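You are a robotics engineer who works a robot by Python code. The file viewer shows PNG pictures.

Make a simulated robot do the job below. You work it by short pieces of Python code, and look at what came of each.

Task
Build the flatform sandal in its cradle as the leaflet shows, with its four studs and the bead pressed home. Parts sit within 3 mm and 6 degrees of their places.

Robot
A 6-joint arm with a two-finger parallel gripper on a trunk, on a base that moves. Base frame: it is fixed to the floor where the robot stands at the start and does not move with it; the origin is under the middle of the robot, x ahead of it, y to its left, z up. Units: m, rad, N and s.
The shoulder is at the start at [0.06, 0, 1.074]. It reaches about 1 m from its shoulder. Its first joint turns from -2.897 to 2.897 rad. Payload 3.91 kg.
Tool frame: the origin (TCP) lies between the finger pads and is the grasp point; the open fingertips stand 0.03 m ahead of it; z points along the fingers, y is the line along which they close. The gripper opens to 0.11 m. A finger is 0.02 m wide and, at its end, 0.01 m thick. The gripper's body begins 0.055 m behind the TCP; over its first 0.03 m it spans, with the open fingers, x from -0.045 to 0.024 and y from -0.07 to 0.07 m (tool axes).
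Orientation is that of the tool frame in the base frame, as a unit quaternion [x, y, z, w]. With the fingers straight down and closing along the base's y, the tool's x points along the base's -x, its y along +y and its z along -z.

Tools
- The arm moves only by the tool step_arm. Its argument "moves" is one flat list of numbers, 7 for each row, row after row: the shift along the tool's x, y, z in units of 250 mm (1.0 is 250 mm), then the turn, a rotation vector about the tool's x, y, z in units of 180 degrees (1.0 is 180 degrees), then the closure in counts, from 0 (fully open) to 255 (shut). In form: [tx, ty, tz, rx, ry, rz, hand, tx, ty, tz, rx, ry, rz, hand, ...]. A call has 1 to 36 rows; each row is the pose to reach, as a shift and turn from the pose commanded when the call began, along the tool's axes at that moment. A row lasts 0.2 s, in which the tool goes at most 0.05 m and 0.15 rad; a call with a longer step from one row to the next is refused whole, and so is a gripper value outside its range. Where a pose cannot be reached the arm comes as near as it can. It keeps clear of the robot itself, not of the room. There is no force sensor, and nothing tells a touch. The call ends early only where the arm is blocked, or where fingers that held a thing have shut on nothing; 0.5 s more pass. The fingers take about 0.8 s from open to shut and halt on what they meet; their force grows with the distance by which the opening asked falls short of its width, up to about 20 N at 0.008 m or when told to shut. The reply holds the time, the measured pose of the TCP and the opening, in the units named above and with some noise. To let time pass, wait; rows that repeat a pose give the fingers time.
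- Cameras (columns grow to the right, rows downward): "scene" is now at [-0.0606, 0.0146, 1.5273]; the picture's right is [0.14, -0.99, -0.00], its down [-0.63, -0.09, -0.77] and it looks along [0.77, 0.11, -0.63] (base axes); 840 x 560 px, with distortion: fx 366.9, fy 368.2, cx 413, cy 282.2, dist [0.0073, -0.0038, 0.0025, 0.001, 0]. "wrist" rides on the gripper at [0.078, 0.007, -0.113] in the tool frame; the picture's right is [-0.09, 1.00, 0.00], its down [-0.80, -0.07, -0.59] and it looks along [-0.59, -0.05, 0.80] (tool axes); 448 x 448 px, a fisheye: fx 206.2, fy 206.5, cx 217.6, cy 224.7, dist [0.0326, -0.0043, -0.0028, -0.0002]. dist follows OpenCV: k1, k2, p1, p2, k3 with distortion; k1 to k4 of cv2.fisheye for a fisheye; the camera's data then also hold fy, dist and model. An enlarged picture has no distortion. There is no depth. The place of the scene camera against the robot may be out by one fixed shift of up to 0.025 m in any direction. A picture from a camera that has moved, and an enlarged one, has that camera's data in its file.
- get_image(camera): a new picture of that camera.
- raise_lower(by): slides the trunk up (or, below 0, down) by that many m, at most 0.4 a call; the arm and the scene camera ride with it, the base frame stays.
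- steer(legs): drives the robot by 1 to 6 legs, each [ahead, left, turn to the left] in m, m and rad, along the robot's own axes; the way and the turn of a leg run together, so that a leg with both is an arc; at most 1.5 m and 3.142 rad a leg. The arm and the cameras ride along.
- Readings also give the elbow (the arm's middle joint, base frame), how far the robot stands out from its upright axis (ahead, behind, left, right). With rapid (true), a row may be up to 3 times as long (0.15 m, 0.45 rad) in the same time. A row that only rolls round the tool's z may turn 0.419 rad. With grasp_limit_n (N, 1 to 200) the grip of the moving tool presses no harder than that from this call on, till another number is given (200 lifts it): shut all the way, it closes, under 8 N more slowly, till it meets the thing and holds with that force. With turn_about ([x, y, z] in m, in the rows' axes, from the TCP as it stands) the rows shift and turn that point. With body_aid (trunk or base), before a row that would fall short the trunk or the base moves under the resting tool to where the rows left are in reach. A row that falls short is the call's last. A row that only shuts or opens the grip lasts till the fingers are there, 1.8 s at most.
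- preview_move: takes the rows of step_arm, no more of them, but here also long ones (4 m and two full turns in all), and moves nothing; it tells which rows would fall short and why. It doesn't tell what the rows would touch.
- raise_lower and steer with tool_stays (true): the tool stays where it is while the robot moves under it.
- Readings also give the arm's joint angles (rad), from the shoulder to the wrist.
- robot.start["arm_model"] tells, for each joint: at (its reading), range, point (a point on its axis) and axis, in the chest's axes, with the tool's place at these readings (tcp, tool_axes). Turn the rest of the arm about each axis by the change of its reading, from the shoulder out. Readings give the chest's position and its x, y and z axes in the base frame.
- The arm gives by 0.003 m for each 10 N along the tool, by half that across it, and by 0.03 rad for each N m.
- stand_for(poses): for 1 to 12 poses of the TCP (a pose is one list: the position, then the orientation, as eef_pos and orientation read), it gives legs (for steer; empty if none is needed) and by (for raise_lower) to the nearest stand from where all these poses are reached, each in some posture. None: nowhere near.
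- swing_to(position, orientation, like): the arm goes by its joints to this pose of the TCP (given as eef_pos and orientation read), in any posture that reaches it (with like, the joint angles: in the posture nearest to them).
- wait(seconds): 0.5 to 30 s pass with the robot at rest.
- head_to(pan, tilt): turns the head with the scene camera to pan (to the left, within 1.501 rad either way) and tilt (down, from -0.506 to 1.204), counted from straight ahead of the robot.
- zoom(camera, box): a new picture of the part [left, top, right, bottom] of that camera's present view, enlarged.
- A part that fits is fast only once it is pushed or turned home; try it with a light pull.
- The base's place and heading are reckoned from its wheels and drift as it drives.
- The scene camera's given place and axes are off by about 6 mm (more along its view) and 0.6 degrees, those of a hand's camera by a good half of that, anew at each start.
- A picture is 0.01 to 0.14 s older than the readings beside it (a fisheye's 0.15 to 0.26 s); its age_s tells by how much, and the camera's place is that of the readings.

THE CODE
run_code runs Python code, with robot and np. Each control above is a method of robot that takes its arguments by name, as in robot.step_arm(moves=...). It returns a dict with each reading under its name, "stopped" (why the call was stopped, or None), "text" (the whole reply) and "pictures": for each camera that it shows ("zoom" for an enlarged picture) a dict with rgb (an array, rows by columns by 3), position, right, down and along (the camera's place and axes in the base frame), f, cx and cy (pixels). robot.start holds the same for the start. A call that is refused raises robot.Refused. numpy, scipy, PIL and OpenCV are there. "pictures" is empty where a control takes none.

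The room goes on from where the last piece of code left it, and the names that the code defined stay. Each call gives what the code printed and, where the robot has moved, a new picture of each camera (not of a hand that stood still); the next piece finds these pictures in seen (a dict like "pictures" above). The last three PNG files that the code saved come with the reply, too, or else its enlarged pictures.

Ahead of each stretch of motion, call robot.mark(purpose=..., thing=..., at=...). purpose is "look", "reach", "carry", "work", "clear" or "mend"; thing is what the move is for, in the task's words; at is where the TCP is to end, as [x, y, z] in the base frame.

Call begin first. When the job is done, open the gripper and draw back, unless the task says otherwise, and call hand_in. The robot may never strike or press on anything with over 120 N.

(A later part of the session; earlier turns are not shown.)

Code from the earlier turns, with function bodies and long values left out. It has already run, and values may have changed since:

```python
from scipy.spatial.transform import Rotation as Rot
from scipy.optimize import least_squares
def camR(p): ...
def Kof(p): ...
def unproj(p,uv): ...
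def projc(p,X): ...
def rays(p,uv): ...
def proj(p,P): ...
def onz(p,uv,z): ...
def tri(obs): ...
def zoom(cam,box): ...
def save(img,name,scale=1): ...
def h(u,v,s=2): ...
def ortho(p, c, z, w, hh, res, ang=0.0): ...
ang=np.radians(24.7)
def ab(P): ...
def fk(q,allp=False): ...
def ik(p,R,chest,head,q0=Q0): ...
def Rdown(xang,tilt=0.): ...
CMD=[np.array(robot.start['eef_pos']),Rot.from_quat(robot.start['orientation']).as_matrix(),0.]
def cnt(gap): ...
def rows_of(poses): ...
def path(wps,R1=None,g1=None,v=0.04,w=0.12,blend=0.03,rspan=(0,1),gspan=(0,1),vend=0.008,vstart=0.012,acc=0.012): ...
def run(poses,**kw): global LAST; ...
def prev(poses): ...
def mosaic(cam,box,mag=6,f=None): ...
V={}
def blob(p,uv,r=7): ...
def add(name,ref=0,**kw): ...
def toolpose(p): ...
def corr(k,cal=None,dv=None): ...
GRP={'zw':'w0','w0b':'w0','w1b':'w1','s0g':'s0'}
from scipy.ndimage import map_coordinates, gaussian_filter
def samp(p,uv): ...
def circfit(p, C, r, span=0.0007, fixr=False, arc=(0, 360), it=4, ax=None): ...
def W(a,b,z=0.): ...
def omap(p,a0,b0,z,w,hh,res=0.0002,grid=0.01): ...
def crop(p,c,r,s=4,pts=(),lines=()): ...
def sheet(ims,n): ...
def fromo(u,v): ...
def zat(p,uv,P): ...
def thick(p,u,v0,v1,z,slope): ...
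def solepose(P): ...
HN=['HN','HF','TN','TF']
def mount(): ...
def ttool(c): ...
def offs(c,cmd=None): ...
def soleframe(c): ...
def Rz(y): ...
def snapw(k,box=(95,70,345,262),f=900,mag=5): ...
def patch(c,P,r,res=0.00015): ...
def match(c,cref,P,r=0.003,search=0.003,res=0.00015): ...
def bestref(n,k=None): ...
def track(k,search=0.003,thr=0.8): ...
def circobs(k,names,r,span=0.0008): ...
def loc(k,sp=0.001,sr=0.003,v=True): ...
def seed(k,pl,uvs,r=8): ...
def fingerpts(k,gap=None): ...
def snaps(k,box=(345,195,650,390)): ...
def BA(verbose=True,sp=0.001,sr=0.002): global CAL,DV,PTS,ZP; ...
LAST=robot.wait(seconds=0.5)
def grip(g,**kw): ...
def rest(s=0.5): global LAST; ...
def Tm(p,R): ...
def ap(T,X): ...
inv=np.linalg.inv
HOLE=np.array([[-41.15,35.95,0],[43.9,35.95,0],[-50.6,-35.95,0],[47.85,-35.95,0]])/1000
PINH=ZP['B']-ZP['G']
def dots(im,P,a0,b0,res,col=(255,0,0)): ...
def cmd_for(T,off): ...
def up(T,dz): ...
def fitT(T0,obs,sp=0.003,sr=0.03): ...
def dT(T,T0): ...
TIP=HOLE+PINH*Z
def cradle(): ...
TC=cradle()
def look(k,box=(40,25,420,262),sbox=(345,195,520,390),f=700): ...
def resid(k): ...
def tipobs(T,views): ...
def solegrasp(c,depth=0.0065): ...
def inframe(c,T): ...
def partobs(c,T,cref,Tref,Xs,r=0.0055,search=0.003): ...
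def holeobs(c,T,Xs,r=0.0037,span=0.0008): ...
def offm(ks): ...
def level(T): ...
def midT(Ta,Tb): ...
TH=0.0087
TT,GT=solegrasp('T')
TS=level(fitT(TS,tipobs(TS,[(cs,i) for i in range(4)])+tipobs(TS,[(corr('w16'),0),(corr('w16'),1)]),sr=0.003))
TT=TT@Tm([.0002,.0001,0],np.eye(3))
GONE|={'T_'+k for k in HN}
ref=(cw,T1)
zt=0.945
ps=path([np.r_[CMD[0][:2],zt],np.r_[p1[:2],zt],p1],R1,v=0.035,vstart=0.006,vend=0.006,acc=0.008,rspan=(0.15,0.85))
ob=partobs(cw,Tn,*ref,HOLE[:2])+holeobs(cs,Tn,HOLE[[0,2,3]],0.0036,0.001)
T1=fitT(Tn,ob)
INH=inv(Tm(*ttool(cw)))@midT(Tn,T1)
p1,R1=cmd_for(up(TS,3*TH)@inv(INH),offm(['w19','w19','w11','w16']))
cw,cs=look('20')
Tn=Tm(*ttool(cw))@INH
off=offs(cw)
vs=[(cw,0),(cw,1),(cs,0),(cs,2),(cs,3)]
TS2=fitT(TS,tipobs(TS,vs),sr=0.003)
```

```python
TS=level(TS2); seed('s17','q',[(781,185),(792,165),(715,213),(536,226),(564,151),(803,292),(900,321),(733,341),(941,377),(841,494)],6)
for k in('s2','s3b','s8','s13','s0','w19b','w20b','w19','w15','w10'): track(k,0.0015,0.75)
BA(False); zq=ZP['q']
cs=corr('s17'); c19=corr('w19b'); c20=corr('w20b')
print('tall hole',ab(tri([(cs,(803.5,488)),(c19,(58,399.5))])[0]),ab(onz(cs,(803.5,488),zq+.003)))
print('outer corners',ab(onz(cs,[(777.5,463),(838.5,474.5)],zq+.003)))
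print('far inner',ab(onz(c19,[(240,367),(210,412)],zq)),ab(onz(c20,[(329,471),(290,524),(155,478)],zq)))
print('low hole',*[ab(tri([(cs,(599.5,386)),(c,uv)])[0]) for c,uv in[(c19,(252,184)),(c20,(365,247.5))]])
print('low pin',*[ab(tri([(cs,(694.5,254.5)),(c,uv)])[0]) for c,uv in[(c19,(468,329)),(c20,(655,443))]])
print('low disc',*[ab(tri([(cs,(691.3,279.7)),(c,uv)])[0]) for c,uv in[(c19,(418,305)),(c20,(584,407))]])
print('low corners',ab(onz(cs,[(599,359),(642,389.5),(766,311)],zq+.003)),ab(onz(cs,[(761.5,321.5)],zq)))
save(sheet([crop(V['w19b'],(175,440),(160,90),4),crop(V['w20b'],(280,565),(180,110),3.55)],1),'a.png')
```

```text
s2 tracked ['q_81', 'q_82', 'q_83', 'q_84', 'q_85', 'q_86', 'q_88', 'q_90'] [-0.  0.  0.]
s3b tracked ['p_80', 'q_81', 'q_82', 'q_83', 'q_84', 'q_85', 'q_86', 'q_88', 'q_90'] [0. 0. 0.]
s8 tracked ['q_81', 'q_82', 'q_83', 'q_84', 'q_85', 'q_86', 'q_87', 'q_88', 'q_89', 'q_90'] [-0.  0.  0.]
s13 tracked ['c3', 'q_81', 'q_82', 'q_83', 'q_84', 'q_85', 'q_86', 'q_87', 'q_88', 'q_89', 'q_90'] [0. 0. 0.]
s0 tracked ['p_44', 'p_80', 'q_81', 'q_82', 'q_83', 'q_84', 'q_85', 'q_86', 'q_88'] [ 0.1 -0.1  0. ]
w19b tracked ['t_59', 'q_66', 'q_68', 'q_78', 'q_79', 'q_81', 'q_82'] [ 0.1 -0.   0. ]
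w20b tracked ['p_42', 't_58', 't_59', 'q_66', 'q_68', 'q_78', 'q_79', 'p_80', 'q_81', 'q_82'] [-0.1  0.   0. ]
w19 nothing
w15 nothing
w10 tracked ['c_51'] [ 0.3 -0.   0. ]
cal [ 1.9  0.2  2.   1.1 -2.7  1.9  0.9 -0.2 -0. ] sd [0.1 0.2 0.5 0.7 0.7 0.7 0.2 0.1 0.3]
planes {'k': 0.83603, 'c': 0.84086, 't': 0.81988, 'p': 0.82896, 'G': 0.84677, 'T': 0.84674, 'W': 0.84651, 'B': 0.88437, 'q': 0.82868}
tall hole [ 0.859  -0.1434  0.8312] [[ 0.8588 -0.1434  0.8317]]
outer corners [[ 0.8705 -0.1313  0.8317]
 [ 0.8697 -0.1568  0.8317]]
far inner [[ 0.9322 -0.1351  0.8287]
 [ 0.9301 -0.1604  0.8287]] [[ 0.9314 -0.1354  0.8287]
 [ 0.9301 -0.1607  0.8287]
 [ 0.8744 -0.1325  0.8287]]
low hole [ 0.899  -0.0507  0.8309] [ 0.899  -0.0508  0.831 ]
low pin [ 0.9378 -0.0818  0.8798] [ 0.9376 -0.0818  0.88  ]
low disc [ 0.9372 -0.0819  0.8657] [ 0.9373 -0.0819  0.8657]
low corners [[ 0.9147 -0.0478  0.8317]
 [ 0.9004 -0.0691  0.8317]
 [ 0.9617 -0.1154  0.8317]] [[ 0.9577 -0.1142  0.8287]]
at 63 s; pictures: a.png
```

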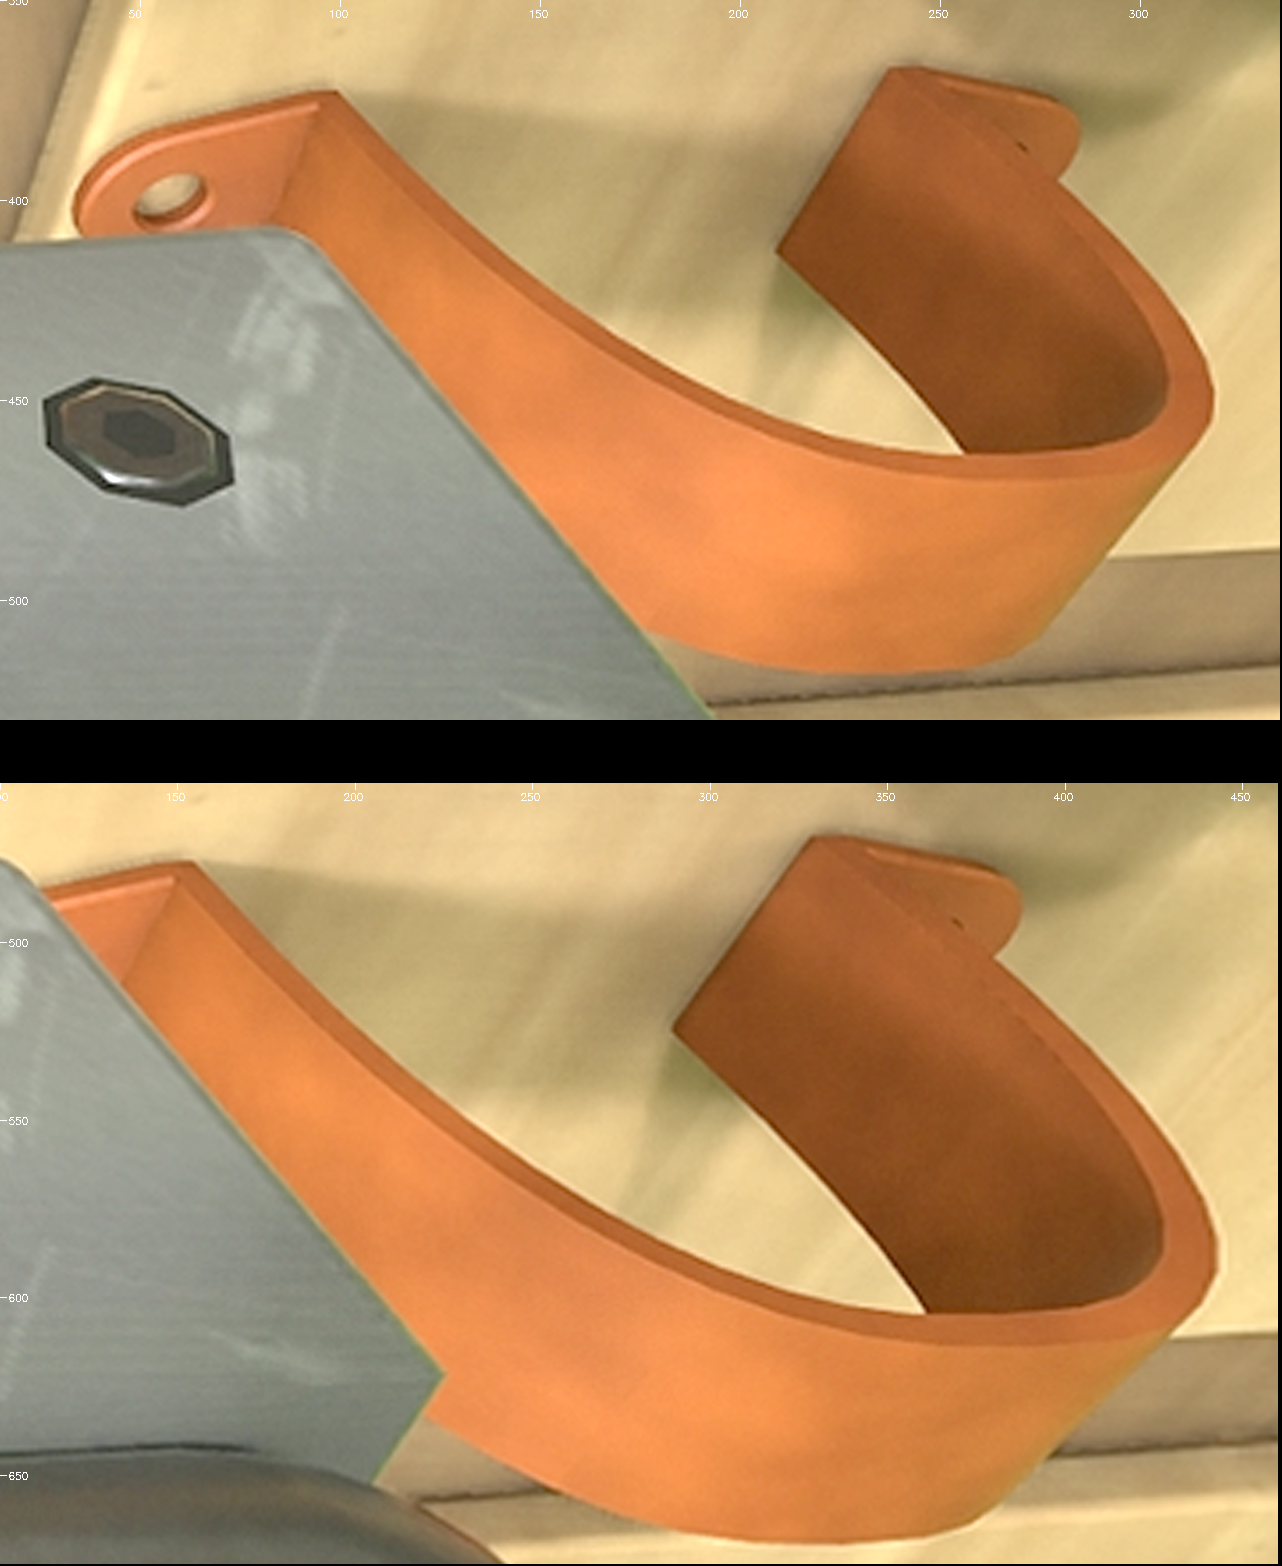

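```python
def strap(hd,s,H,w=0.01275,t=0.0024):
    th=np.linspace(0,np.pi,50); c=np.linspace(0,2*np.pi,24)
    arcs=[np.c_[-s*np.cos(th),0*th+sy*w,H*np.sin(th)] for sy in(1,-1)]
    return np.vstack(arcs+[np.c_[sx*hd+.0037*np.cos(c),.0037*np.sin(c),0*c+t] for sx in(-1,1)])
HD1,HD2=0.04253,0.04923
ST1=strap(HD1,0.0314,0.054); ST2=strap(HD2,0.0381,0.0355)
T_S1=Tm(W(0.9014,-0.1459,zq),Rz(ang+np.radians(-3.4))); T_S2=Tm(W(0.9373,-0.0818,zq),Rz(ang+np.radians(-39)))
L=[ap(T_S1,ST1),ap(T_S2,ST2)]
save(sheet([crop(cs,(730,380),(170,140),2.6,lines=L),crop(c19,(255,335),(240,195),1.85,lines=L)],2),'a.png')
```

```text
at 63 s; pictures: a.png
```

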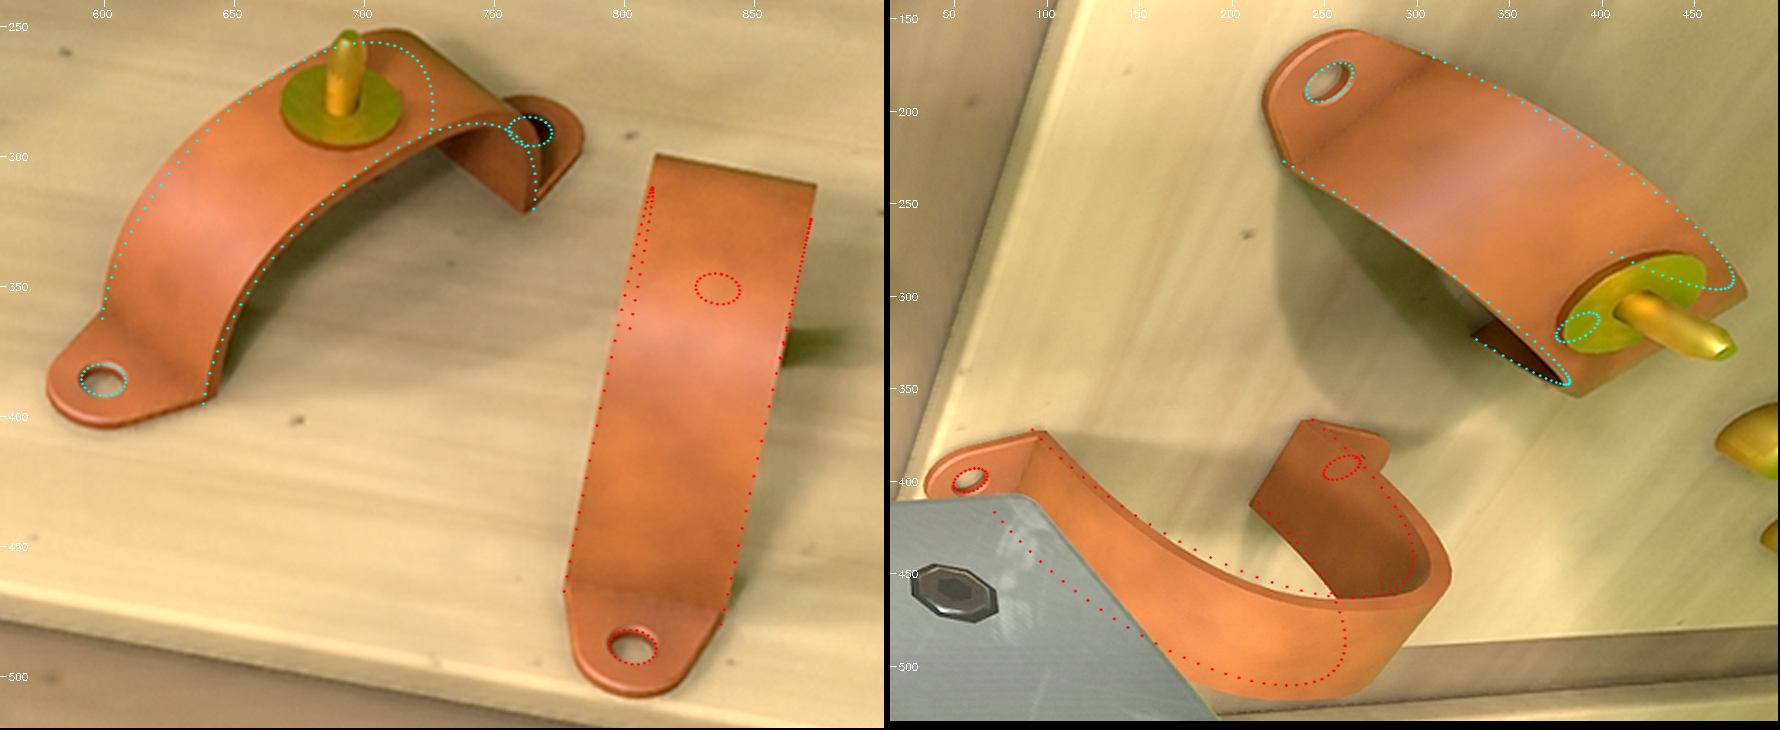

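```python
def onplane(c,uv,T,axis,val):
    o,d=rays(inframe(c,T),uv); return o+d*((val-o[axis])/d[:,axis])[:,None]
print(np.round(1000*onplane(c20,[(149,483),(200,537),(250,573),(300,598),(350,611),(400,613),(430,608),(443,588),(435,562),(410,530),(380,504)],T_S1,1,0.01275)[:,[0,2]],1))
print(np.round(1000*onplane(cs,[(600,358),(603,338),(613,316),(632,294),(657,275),(680,263),(700,253.5),(712,251)],T_S2,1,0.01275)[:,[0,2]],1))
print(np.round(1000*onplane(cs,[(640,389),(644,367),(656,343),(675,321),(700,302),(727,287.5),(750,283),(762,287),(767,299)],T_S2,1,-0.01275)[:,[0,2]],1))
```

```text
[[-32.1   3.3]
 [-31.3  27.8]
 [-26.4  42.1]
 [-19.3  51.4]
 [ -9.6  56.1]
 [  2.7  57.2]
 [ 11.7  55.9]
 [ 21.1  49.4]
 [ 27.2  40.2]
 [ 31.1  27.7]
 [ 31.7  16.5]]
[[-37.9   2.6]
 [-37.2  14.3]
 [-32.3  24.6]
 [-22.1  31.7]
 [ -7.9  34.7]
 [  5.7  34.1]
 [ 17.7  33. ]
 [ 25.3  30.3]]
[[-37.3   3.3]
 [-36.4  16.1]
 [-30.7  27. ]
 [-20.7  34. ]
 [ -6.6  36.9]
 [  9.3  36.2]
 [ 23.8  30.6]
 [ 32.2  23.4]
 [ 37.   13.6]]
at 63 s; pictures: none, as the robot has not moved
```

```python
def strap(hd,s,H,w=0.01275,t=0.0024,n=2.5):
    th=np.linspace(0,np.pi,50); c=np.linspace(0,2*np.pi,24); pw=lambda x:np.sign(x)*abs(x)**(2/n)
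    arcs=[np.c_[-s*pw(np.cos(th)),0*th+sy*w,H*pw(np.sin(th))] for sy in(1,-1)]
    return np.vstack(arcs+[np.c_[sx*hd+.0037*np.cos(c),.0037*np.sin(c),0*c+t] for sx in(-1,1)])
ST1=strap(HD1,0.032,0.057); ST2=strap(HD2,0.0383,0.0355)
robot.mark(purpose='clear',thing='tan sole',at=ttool(cw)[0].tolist())
grip(cnt(0.075))
GR=Tm([0,0,0],Rdown(np.pi))
G1=up(T_S1@GR,0.057-0.012+0.03); o_=offm(['w19','w17']); p1,R1=cmd_for(G1,o_); zt=0.95
ps=path([np.r_[CMD[0][:2],zt],np.r_[p1[:2],zt],p1],R1,cnt(0.045),rspan=(0.1,0.88),gspan=(0.3,0.7),vend=0.006,w=0.14)
robot.mark(purpose='reach',thing='tall strap',at=G1[:3,3].tolist())
run(ps); rest()
cw,cs=look('21',sbox=(345,195,560,390)); print(dT(Tm(*ttool(cw)),G1)); off=offs(cw); print(ab(off[0])*1000,np.degrees(ab(off[1])))
save(crop(cw,(830,1030),(300,230),2.2,lines=[ap(T_S1,ST1)]),'a.png'); save(V['s21']['rgb'],'b.png',0.8)
```

```text
n 1 t 64.4 stop None ab [ 0.7017 -0.0319  0.8939] err mm [0.1 3.2 3.4] rot deg [ 0.4  -0.23 -0.11] gap 0.0747
n 15 t 67.9 stop None ab [ 0.9003 -0.1462  0.9024] err mm [-1.1  2.9  3.3] rot deg [ 0.32  0.02 -0.08] gap 0.0448
w21 tracked ['t2', 'p4', 'p_38', 'p_39', 'p_40', 't_49', 't_58', 't_59', 'q_66', 'q_67', 'q_68', 'q_77', 'q_78', 'q_79', 'q_84', 'q_86', 'q_87', 'q_90'] [-1.7 -1.3  0. ]
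loc w21 18 [0.8 1.3 0.7 1.5 0.5 0.4] rms 0.29
s21 tracked ['c2', 't1', 't_47', 't_48', 't_56', 't_58', 't_59', 't_60', 't_61', 't_62', 't_63', 't_64', 'q_66', 'q_67', 'q_68', 't_70', 't_71', 't_72', 't_74', 't_75', 'c_76', 'q_77', 'q_78', 'q_79', 'q_83', 'q_84', 'q_85', 'q_86', 'q_88', 'q_89', 'q_90'] [-0.   0.1  0. ]
loc s21 31 [-0.   0.2 -0.2 -0.1 -0.3 -0.1] rms 0.16
(array([-0.62,  1.28, -0.75]), array([ 0.24, -0.09, -0.14]))
[-0.6273  4.4296  3.8207] [ 0.3068 -0.1491 -0.1315]
at 68 s; pictures: scene, wrist, a.png, b.png
```

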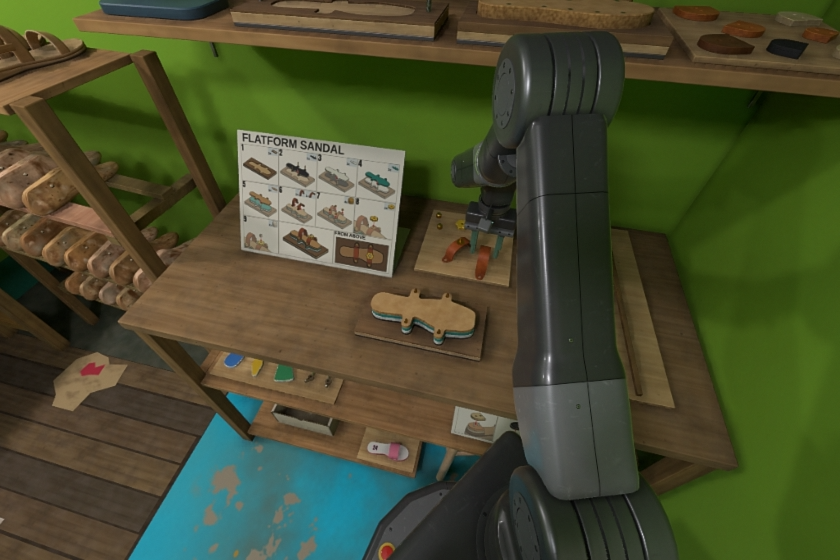

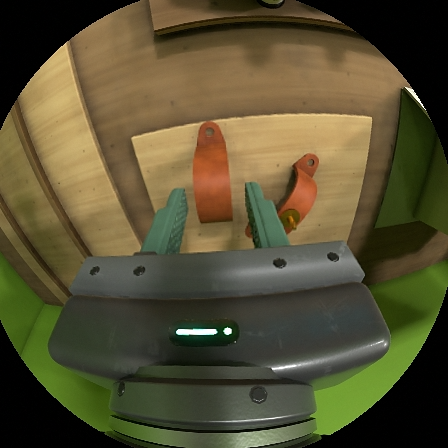

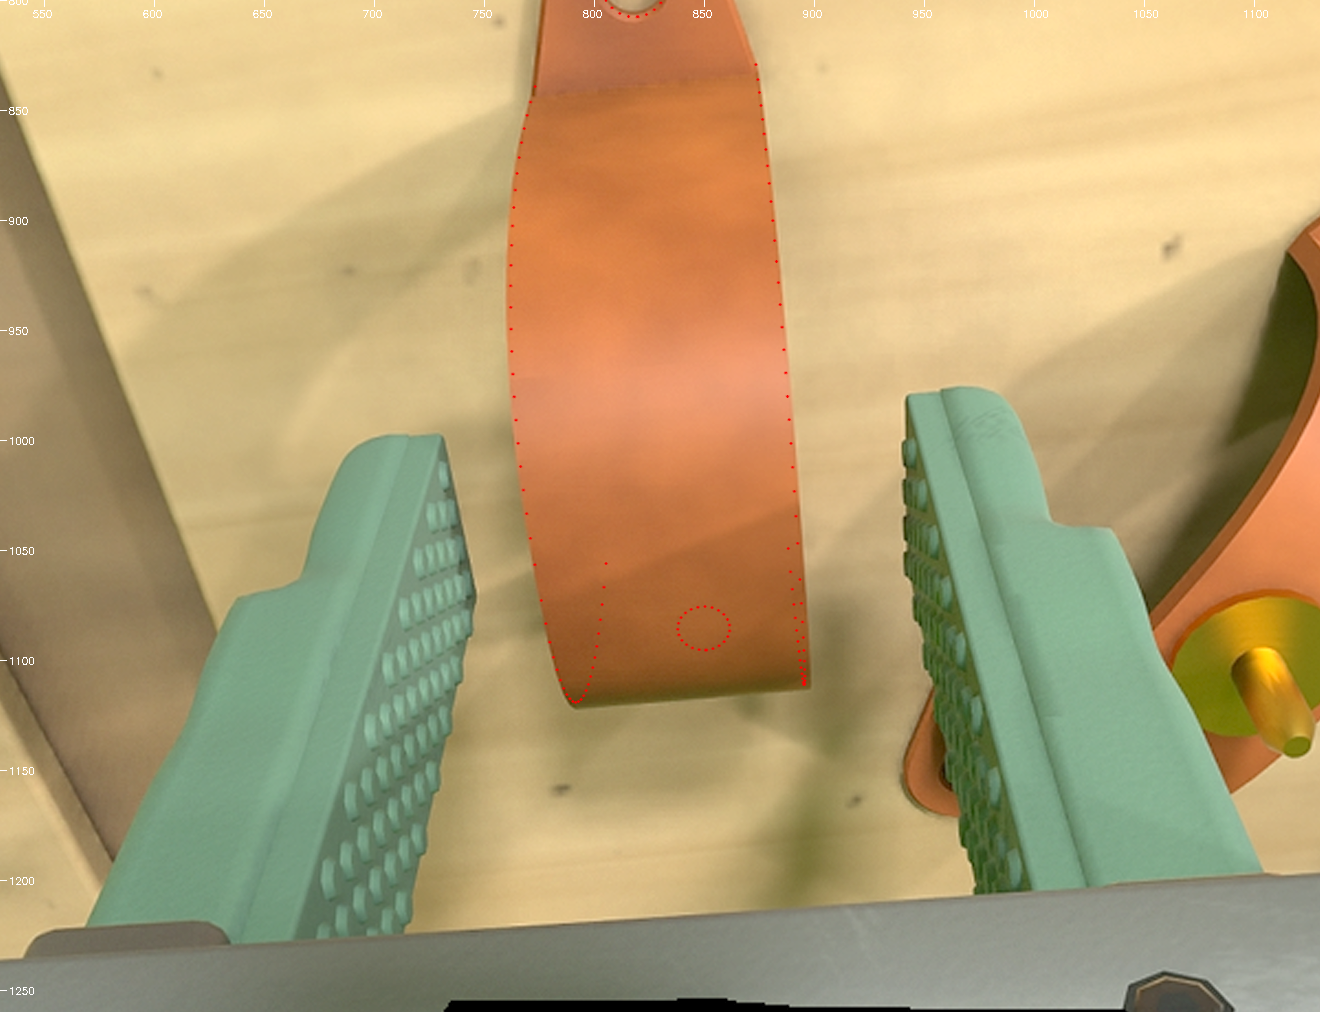

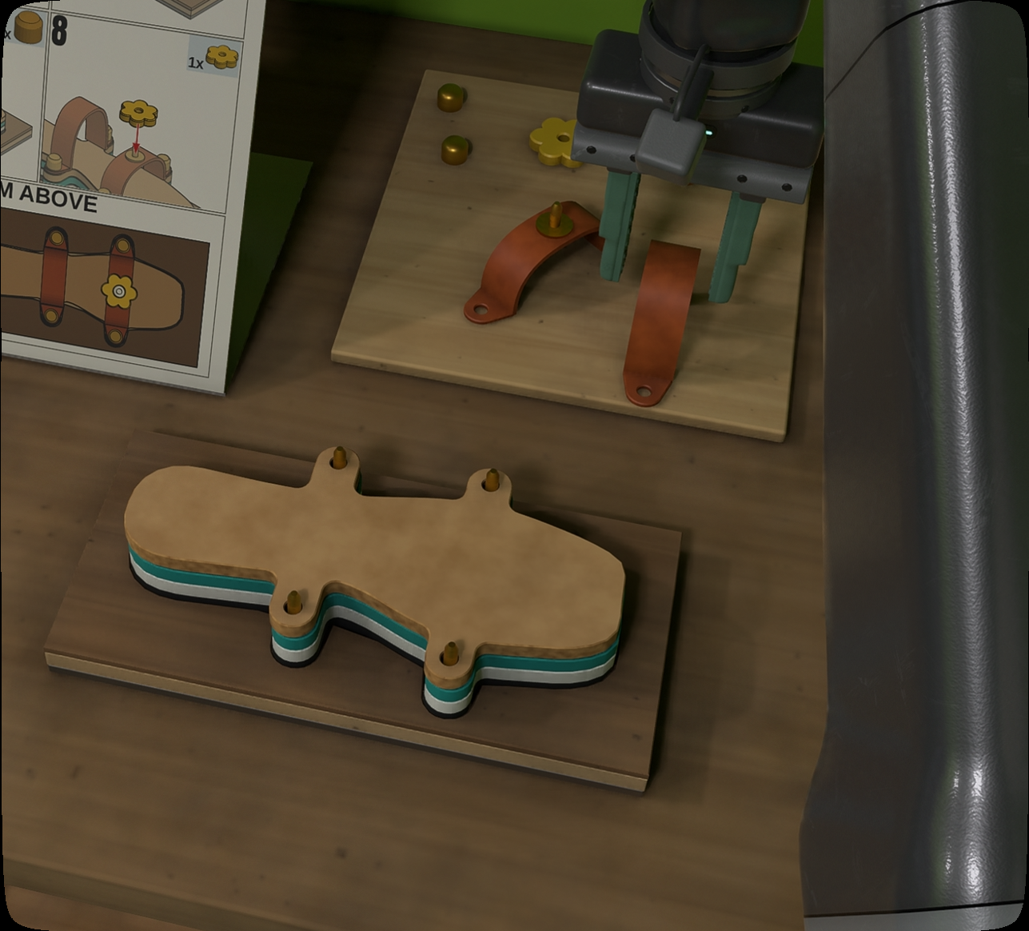

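```python
def edgeobs(c,T,curve,span=5):
    uv=proj(c,ap(T,curve)); t=np.gradient(uv,axis=0); t/=np.linalg.norm(t,axis=1,keepdims=True); n=np.c_[-t[:,1],t[:,0]]; s_=np.linspace(-span,span,41)
    I=samp(c,uv[:,None]+n[:,None]*s_[None,:,None]); G=np.linalg.norm(np.gradient(gaussian_filter(I,(0,2,0),mode='nearest'),axis=1),axis=2); j=G.argmax(1)
    return (c,curve,uv+n*s_[j][:,None],n)
def fitstrap(T0,pts,edges,sr=0.03,sp=(.003,.003,.003),srxy=None):
    srxy=srxy or sr
    def f(x):
        T=T0@Tm(x[:3],Rot.from_rotvec(x[3:6]).as_matrix())
        o=[(proj(c,ap(T,X))[0]-uv)/0.4 for c,X,uv in pts]+[((proj(c,ap(T,cu+np.outer(np.sign(cu[:,1]),[0,x[6],0])))-uv)*n).sum(1)/1.0 for c,cu,uv,n in edges]
        return np.r_[np.concatenate(o),x[:3]/sp,x[3:5]/srxy,x[5]/sr,x[6]/0.0005]
    s=least_squares(f,np.zeros(7),x_scale=1e-3,loss='soft_l1',f_scale=1); print('fit',np.round(0.4*s.fun[:2*len(pts)],1),'edge med %.2f'%np.median(np.abs(s.fun[2*len(pts):-7])),'dw %.2f'%(s.x[6]*1000)); return T0@Tm(s.x[:3],Rot.from_rotvec(s.x[3:6]).as_matrix())
H1=np.array([[-HD1,0,0.0024],[HD1,0,0.0024]])
TS=level(fitT(TS,tipobs(TS,[(cs,i) for i in range(4)])+tipobs(TS,[(corr('w20'),0),(corr('w20'),1)]),sr=0.003)); print(dT(TS,TC))
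T_S1n=fitstrap(T_S1,holeobs(cw,T_S1,H1[:1])+holeobs(cs,T_S1,H1[:1]),[edgeobs(c,T_S1,ST1[i]) for c in(cw,cs) for i in(slice(2,30),slice(52,80))],sp=(.003,.003,.0002),srxy=0.001); print(dT(T_S1n,T_S1)); T_S1=T_S1n
ref=(cw,T_S1); pz=CMD[0]+W(.0004,-0.0012,0)
run([(pz,CMD[1],cnt(0.038)),(pz,CMD[1],255.)]); rest()
cw,cs=look('22',sbox=(345,195,560,390))
ob=partobs(cw,T_S1,*ref,H1[:1])+partobs(cs,T_S1,corr('s21'),T_S1,H1[:1])
T1=fitstrap(T_S1,ob,[edgeobs(c,T_S1,ST1[i],6) for c in(cw,cs) for i in(slice(2,15),slice(52,65))],sp=(.003,.003,.0003),srxy=0.003); print(dT(T1,T_S1)); INH=inv(Tm(*ttool(cw)))@T1; print(INH)
save(crop(cw,(830,950),(200,220),2.2,lines=[ap(T1,ST1)]),'a.png')
```

```text
fit px [ 0.2  0.2  0.1  0.1 -0.  -0.2 -0.2  0.  -0.1 -0.   0.1  0.1]
(array([-0.27,  0.9 , -0.57]), array([ 0.  ,  0.  , -0.06]))
[-0.66  0.02] 3.74 | 
[-0.13  0.25] 3.78 | 
fit [-0.3  0.3  0.6  0.5] edge med 0.16 dw 0.27
(array([-0.64,  0.23,  0.33]), array([0.03, 0.  , 0.31]))
n 2 t 69.8 stop None ab [ 0.9011 -0.1474  0.9016] err mm [-0.7  2.8  2.5] rot deg [ 0.29  0.13 -0.2 ] gap 0.0252
w22 tracked ['t2', 'p4', 'p_38', 'p_39', 'p_40', 't_49', 't_58', 't_59', 'q_66', 'q_67', 'q_68', 'q_77', 'q_78', 'q_79', 'q_84', 'q_87'] [-0.8 -0.9  0. ]
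loc w22 16 [ 0.6  1.4 -0.6 -0.5 -0.5 -0.4] rms 0.24
s22 tracked ['c2', 't1', 't_47', 't_48', 't_56', 't_58', 't_59', 't_60', 't_61', 't_62', 't_63', 't_64', 'q_66', 'q_67', 'q_68', 't_70', 't_71', 't_72', 't_74', 't_75', 'c_76', 'q_77', 'q_78', 'q_79', 'q_83', 'q_84', 'q_85', 'q_88', 'q_89'] [-0.1  0.1  0. ]
loc s22 29 [-0.1  0.1 -0.2 -0.1 -0.2 -0.1] rms 0.21
([-0.48, 0.14], 0.92) 
([0.05, 0.31], 0.91) 
fit [0.3 0.1 0.1 0.3] edge med 0.12 dw 0.29
(array([-0.54,  0.13,  0.47]), array([ 0.08,  0.02, -0.18]))
[[-1.      0.0048  0.0019  0.0003]
 [ 0.0048  1.      0.0017 -0.0002]
 [-0.0019  0.0017 -1.      0.0735]
 [ 0.      0.      0.      1.    ]]
at 70 s; pictures: scene, wrist, a.png
```

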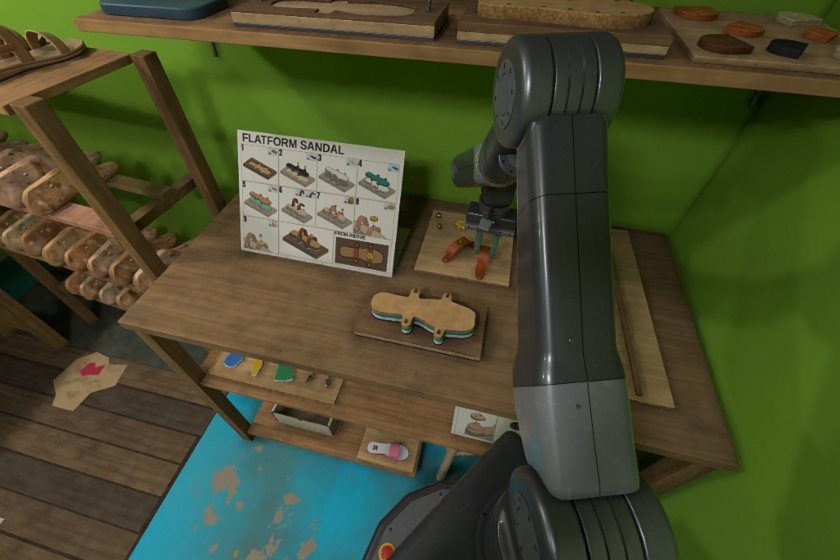

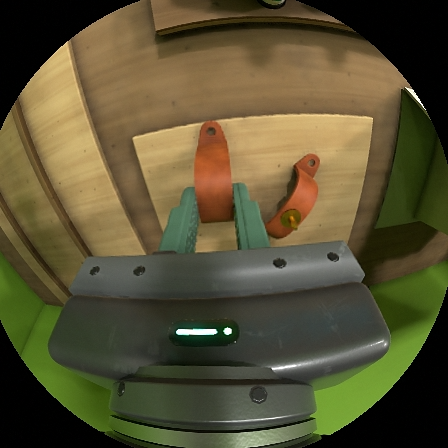

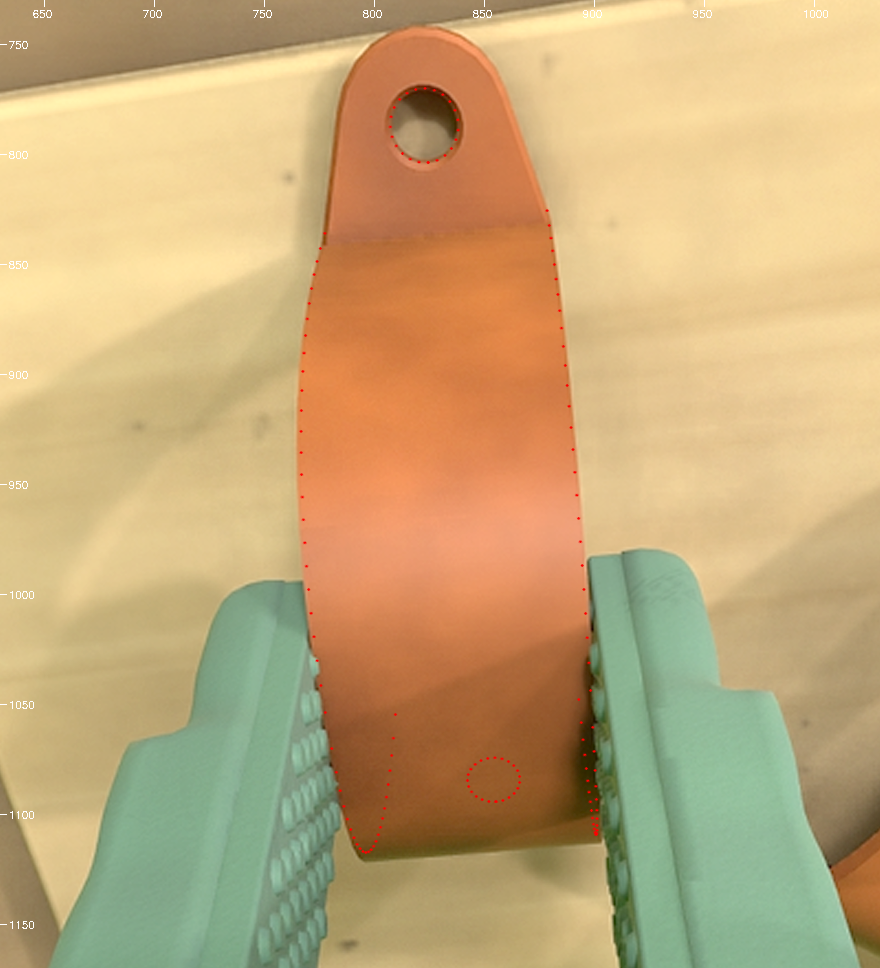

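```python
T1[2,3]=ZP['q']; T1=fitstrap(T1,holeobs(cw,T1,H1[:1]),[edgeobs(cw,T1,ST1[i],6) for i in(slice(2,15),slice(52,65))],sp=(.003,.003,.0001),srxy=0.001); INH=inv(Tm(*ttool(cw)))@T1; print(INH); ref=(cw,T1)
def tr(x,y,z): return Tm([x,y,z],np.eye(3))
TD1=TS@tr(*HOLE[:2].mean(0)); ZT=0.026
p1,R1=cmd_for(up(TD1,PINH+0.005)@inv(INH),offm(['w19','w20','w21','w22'])); zt=p1[2]+0.018
ps=path([np.r_[CMD[0][:2],zt],np.r_[p1[:2],zt],p1],R1,v=0.035,vstart=0.008,vend=0.005,acc=0.008,rspan=(0.2,0.85),blend=0.025)
robot.mark(purpose='carry',thing='tall strap',at=(up(TD1,ZT)@inv(INH))[:3,3].tolist())
run(ps); rest()
cw,cs=look('23'); Tn=Tm(*ttool(cw))@INH; print(dT(Tn,TD1)); off=offs(cw); print(ab(off[0])*1000,np.degrees(ab(off[1])))
holeobs(cw,Tn,H1[:1]); holeobs(cs,Tn,H1[:1])
save(sheet([crop(cw,(720,930),(260,220),2,ap(TS,TIP),lines=[ap(Tn,ST1)]),crop(cs,(470,700),(200,170),2.6,ap(TS,TIP),lines=[ap(Tn,ST1)])],2),'a.png')
```

```text
[-0.04  0.01] 3.96 | 
fit [0.1 0.1] edge med 0.16 dw 0.33
[[-1.      0.0014  0.0019  0.0003]
 [ 0.0014  1.      0.0016 -0.0003]
 [-0.0019  0.0016 -1.      0.0743]
 [ 0.      0.      0.      1.    ]]
n 13 t 73.7 stop None ab [ 0.6985 -0.009   0.961 ] err mm [-3.2  1.3  3.6] rot deg [-0.01 -0.02  0.29] gap 0.0252
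w23 tracked ['c2', 't1', 't2', 'p1', 'p_38', 'p_41', 't_47', 't_48', 't_49', 'c_52', 'c_53', 't_56', 't_58', 't_59', 't_60', 't_61', 't_62', 't_63', 't_64', 't_70', 't_71', 't_72', 't_74', 't_75'] [-1.1 -0.3  0. ]
loc w23 24 [ 1.1  0.7 -0.6 -0.4  0.2 -0.2] rms 0.22
s23 tracked ['c2', 't1', 't_56', 't_60', 't_61', 't_62', 't_63', 't_64', 'q_66', 'q_69', 't_70', 't_71', 't_72', 't_74', 't_75', 'c_76', 'q_78', 'q_79', 'q_81', 'q_82', 'q_83', 'q_84', 'q_85', 'q_86'] [-0.  0.  0.]
loc s23 24 [ 0.   0.1 -0.4 -0.  -0.3  0.1] rms 0.28
(array([-1.73, -0.41, 42.67]), array([-0.04,  0.08,  0.29]))
[-2.5403  3.6259  4.328 ] [ 0.0884 -0.0748  0.2104]
[0.05 0.21] 3.85 | 
[0.85 0.16] 3.57 |
at 74 s; pictures: scene, wrist
```

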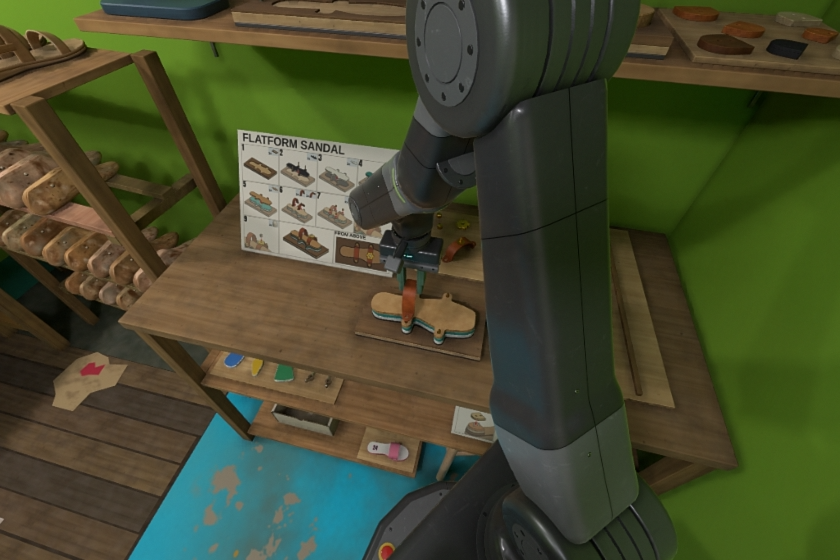

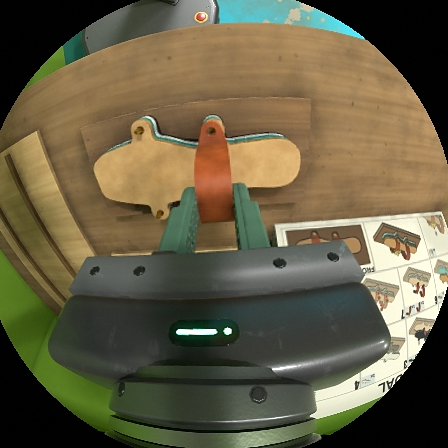

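```python
NF=[0]
def show(im,scale=1): NF[0]+=1; save(im,'v%03d.png'%NF[0],scale)
show(sheet([crop(cw,(720,930),(260,220),2,ap(TS,TIP),lines=[ap(Tn,ST1)]),crop(cs,(470,700),(160,170),2.6,ap(TS,TIP),lines=[ap(Tn,ST1)])],2))
for i in(0,2,3): C,r_,e=circfit(cw,ap(TS,TIP[i]),0.0015,0.0007,fixr=True); print(i,ab(C-ap(TS,TIP[i]))*1000,e)
```

```text
0 [0.0526 0.0601 0.    ] 1.7509941066447287e-05
2 [-0.1255 -0.11    0.    ] 3.818083963605509e-05
3 [ 0.1096 -0.113   0.    ] 3.053473214900302e-05
at 74 s; pictures: none, as the robot has not moved
```

```python
import os,shutil
print(os.getcwd(),len(os.listdir('.')),[(f,os.path.getsize(f)) for f in os.listdir('.') if not f[0].isdigit()],shutil.disk_usage('.'))
```

```text
/workdir/runs/start0 11 [('now.json', 54), ('.link', 57344), ('.new', 30), ('a.png', 1547562), ('.mark', 0), ('c.png', 1172409), ('.shown', 4096), ('printed.txt', 0), ('pics', 65536), ('v001.png', 1430777), ('b.png', 1022653)] usage(total=270553174016, used=1784819712, free=85326458880)
at 74 s; pictures: none, as the robot has not moved
```

View /workdir/runs/start0/v001.png

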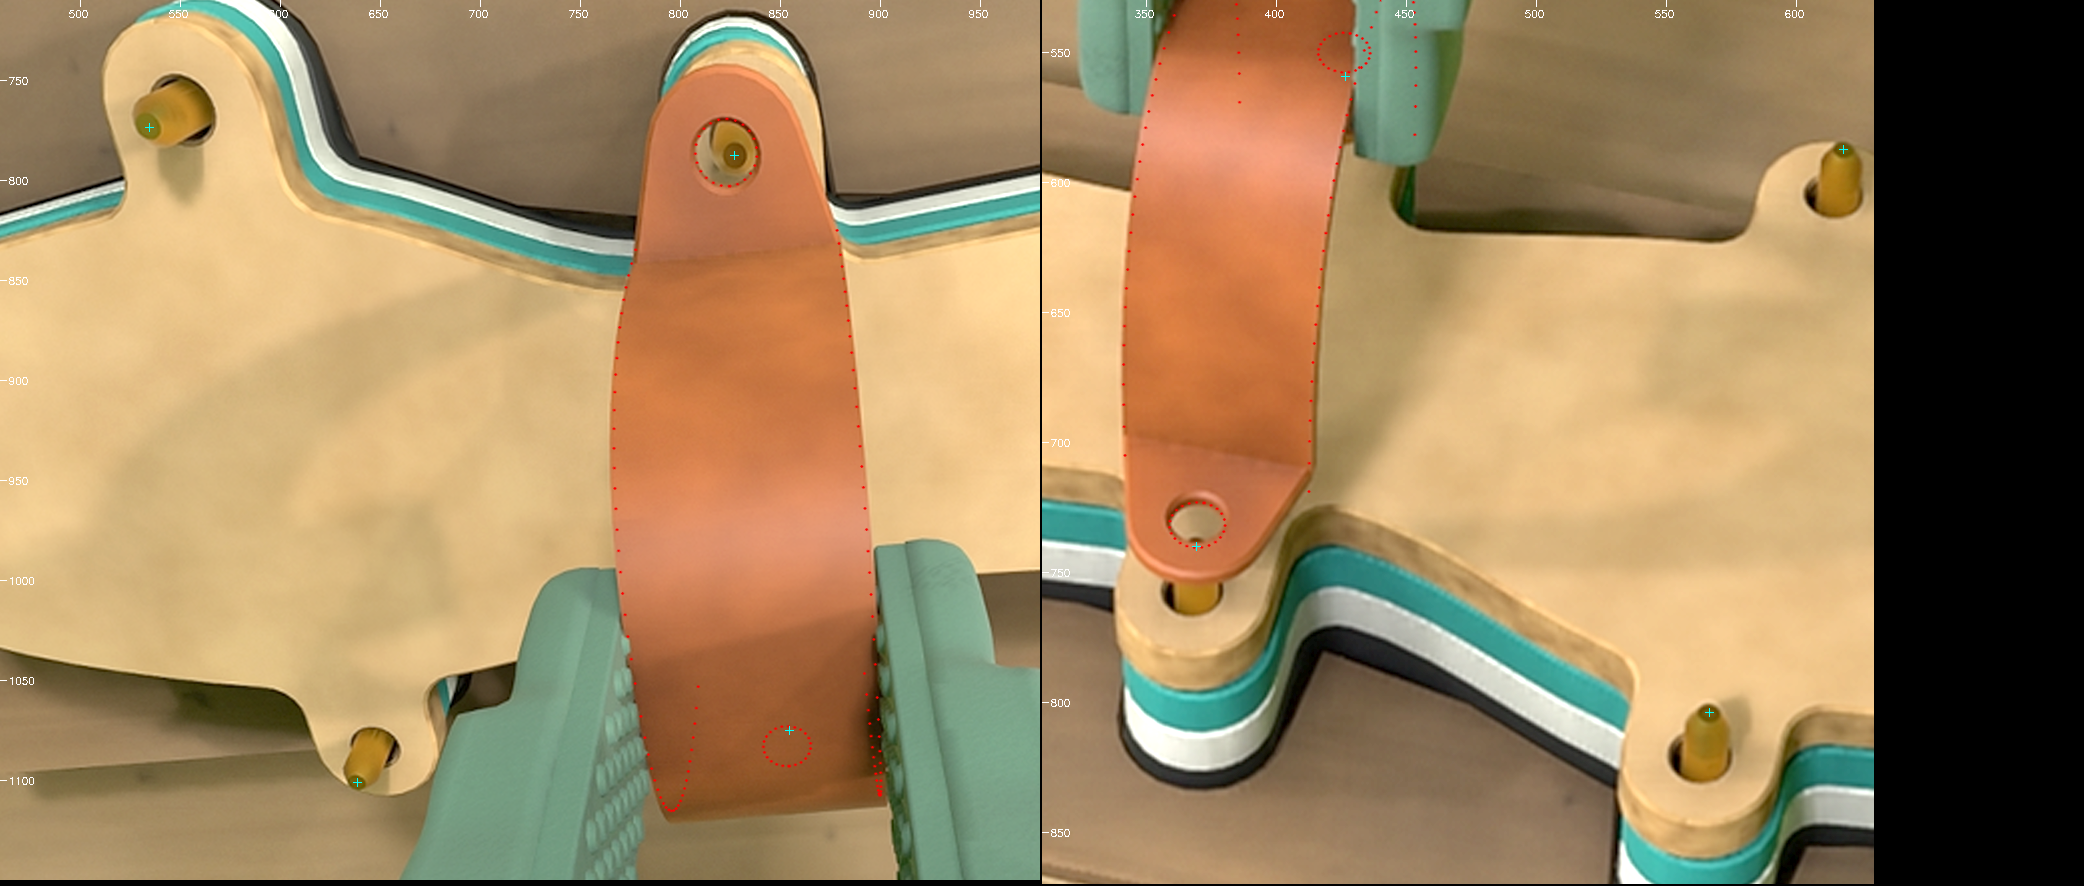

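```python
H1[:,2]=0.003; INH=INH@tr(0.0004,0.0001,0.0002)
p1,R1=cmd_for(up(TD1,ZT+0.0003)@inv(INH),(off[0],off[1]*0.7))
run(path([np.r_[p1[:2],CMD[0][2]-0.001],p1],R1,v=0.004,vstart=0.002,vend=0.002,acc=0.001,blend=0.001,rspan=(0,0.15))); rest()
cw,cs=look('24'); Tn=Tm(*ttool(cw))@INH; print(dT(Tn,TD1)); off=offs(cw); print(ab(off[0])*1000,np.degrees(ab(off[1])))
show(sheet([crop(cw,(780,930),(200,220),2,ap(TS,TIP),lines=[ap(Tn,ST1)]),crop(cs,(440,660),(140,180),2.45,ap(TS,TIP),lines=[ap(Tn,ST1)])],2))
```

```text
n 6 t 75.7 stop None ab [ 0.7006 -0.0082  0.9468] err mm [-2.4  1.8  6. ] rot deg [ 0.15 -0.14  0.04] gap 0.0252
w24 tracked ['c2', 't1', 'p1', 'p_41', 't_47', 't_48', 't_49', 'c_53', 't_56', 't_58', 't_59', 't_60', 't_61', 't_62', 't_63', 't_64', 't_70', 't_71', 't_72', 't_74', 't_75'] [-0.6 -0.4  0. ]
loc w24 21 [ 0.6  1.1  0.  -1.7  1.   2. ] rms 0.23
s24 tracked ['c2', 't1', 't_56', 't_60', 't_61', 't_62', 't_63', 't_64', 'q_66', 't_70', 't_71', 't_72', 't_74', 't_75', 'c_76', 'q_78', 'q_79', 'q_83', 'q_84', 'q_85'] [0.1 0.  0. ]
loc s24 20 [-0.  -0.1 -0.2  0.1 -0.1 -0. ] rms 0.22
(array([ 0.93, -0.91, 26.75]), array([ 0.06, -0.09, -0.17]))
[-1.7307  2.6459  4.7801] [ 0.1169 -0.1467 -0.02  ]
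at 76 s; pictures: scene, wrist, v002.png
```

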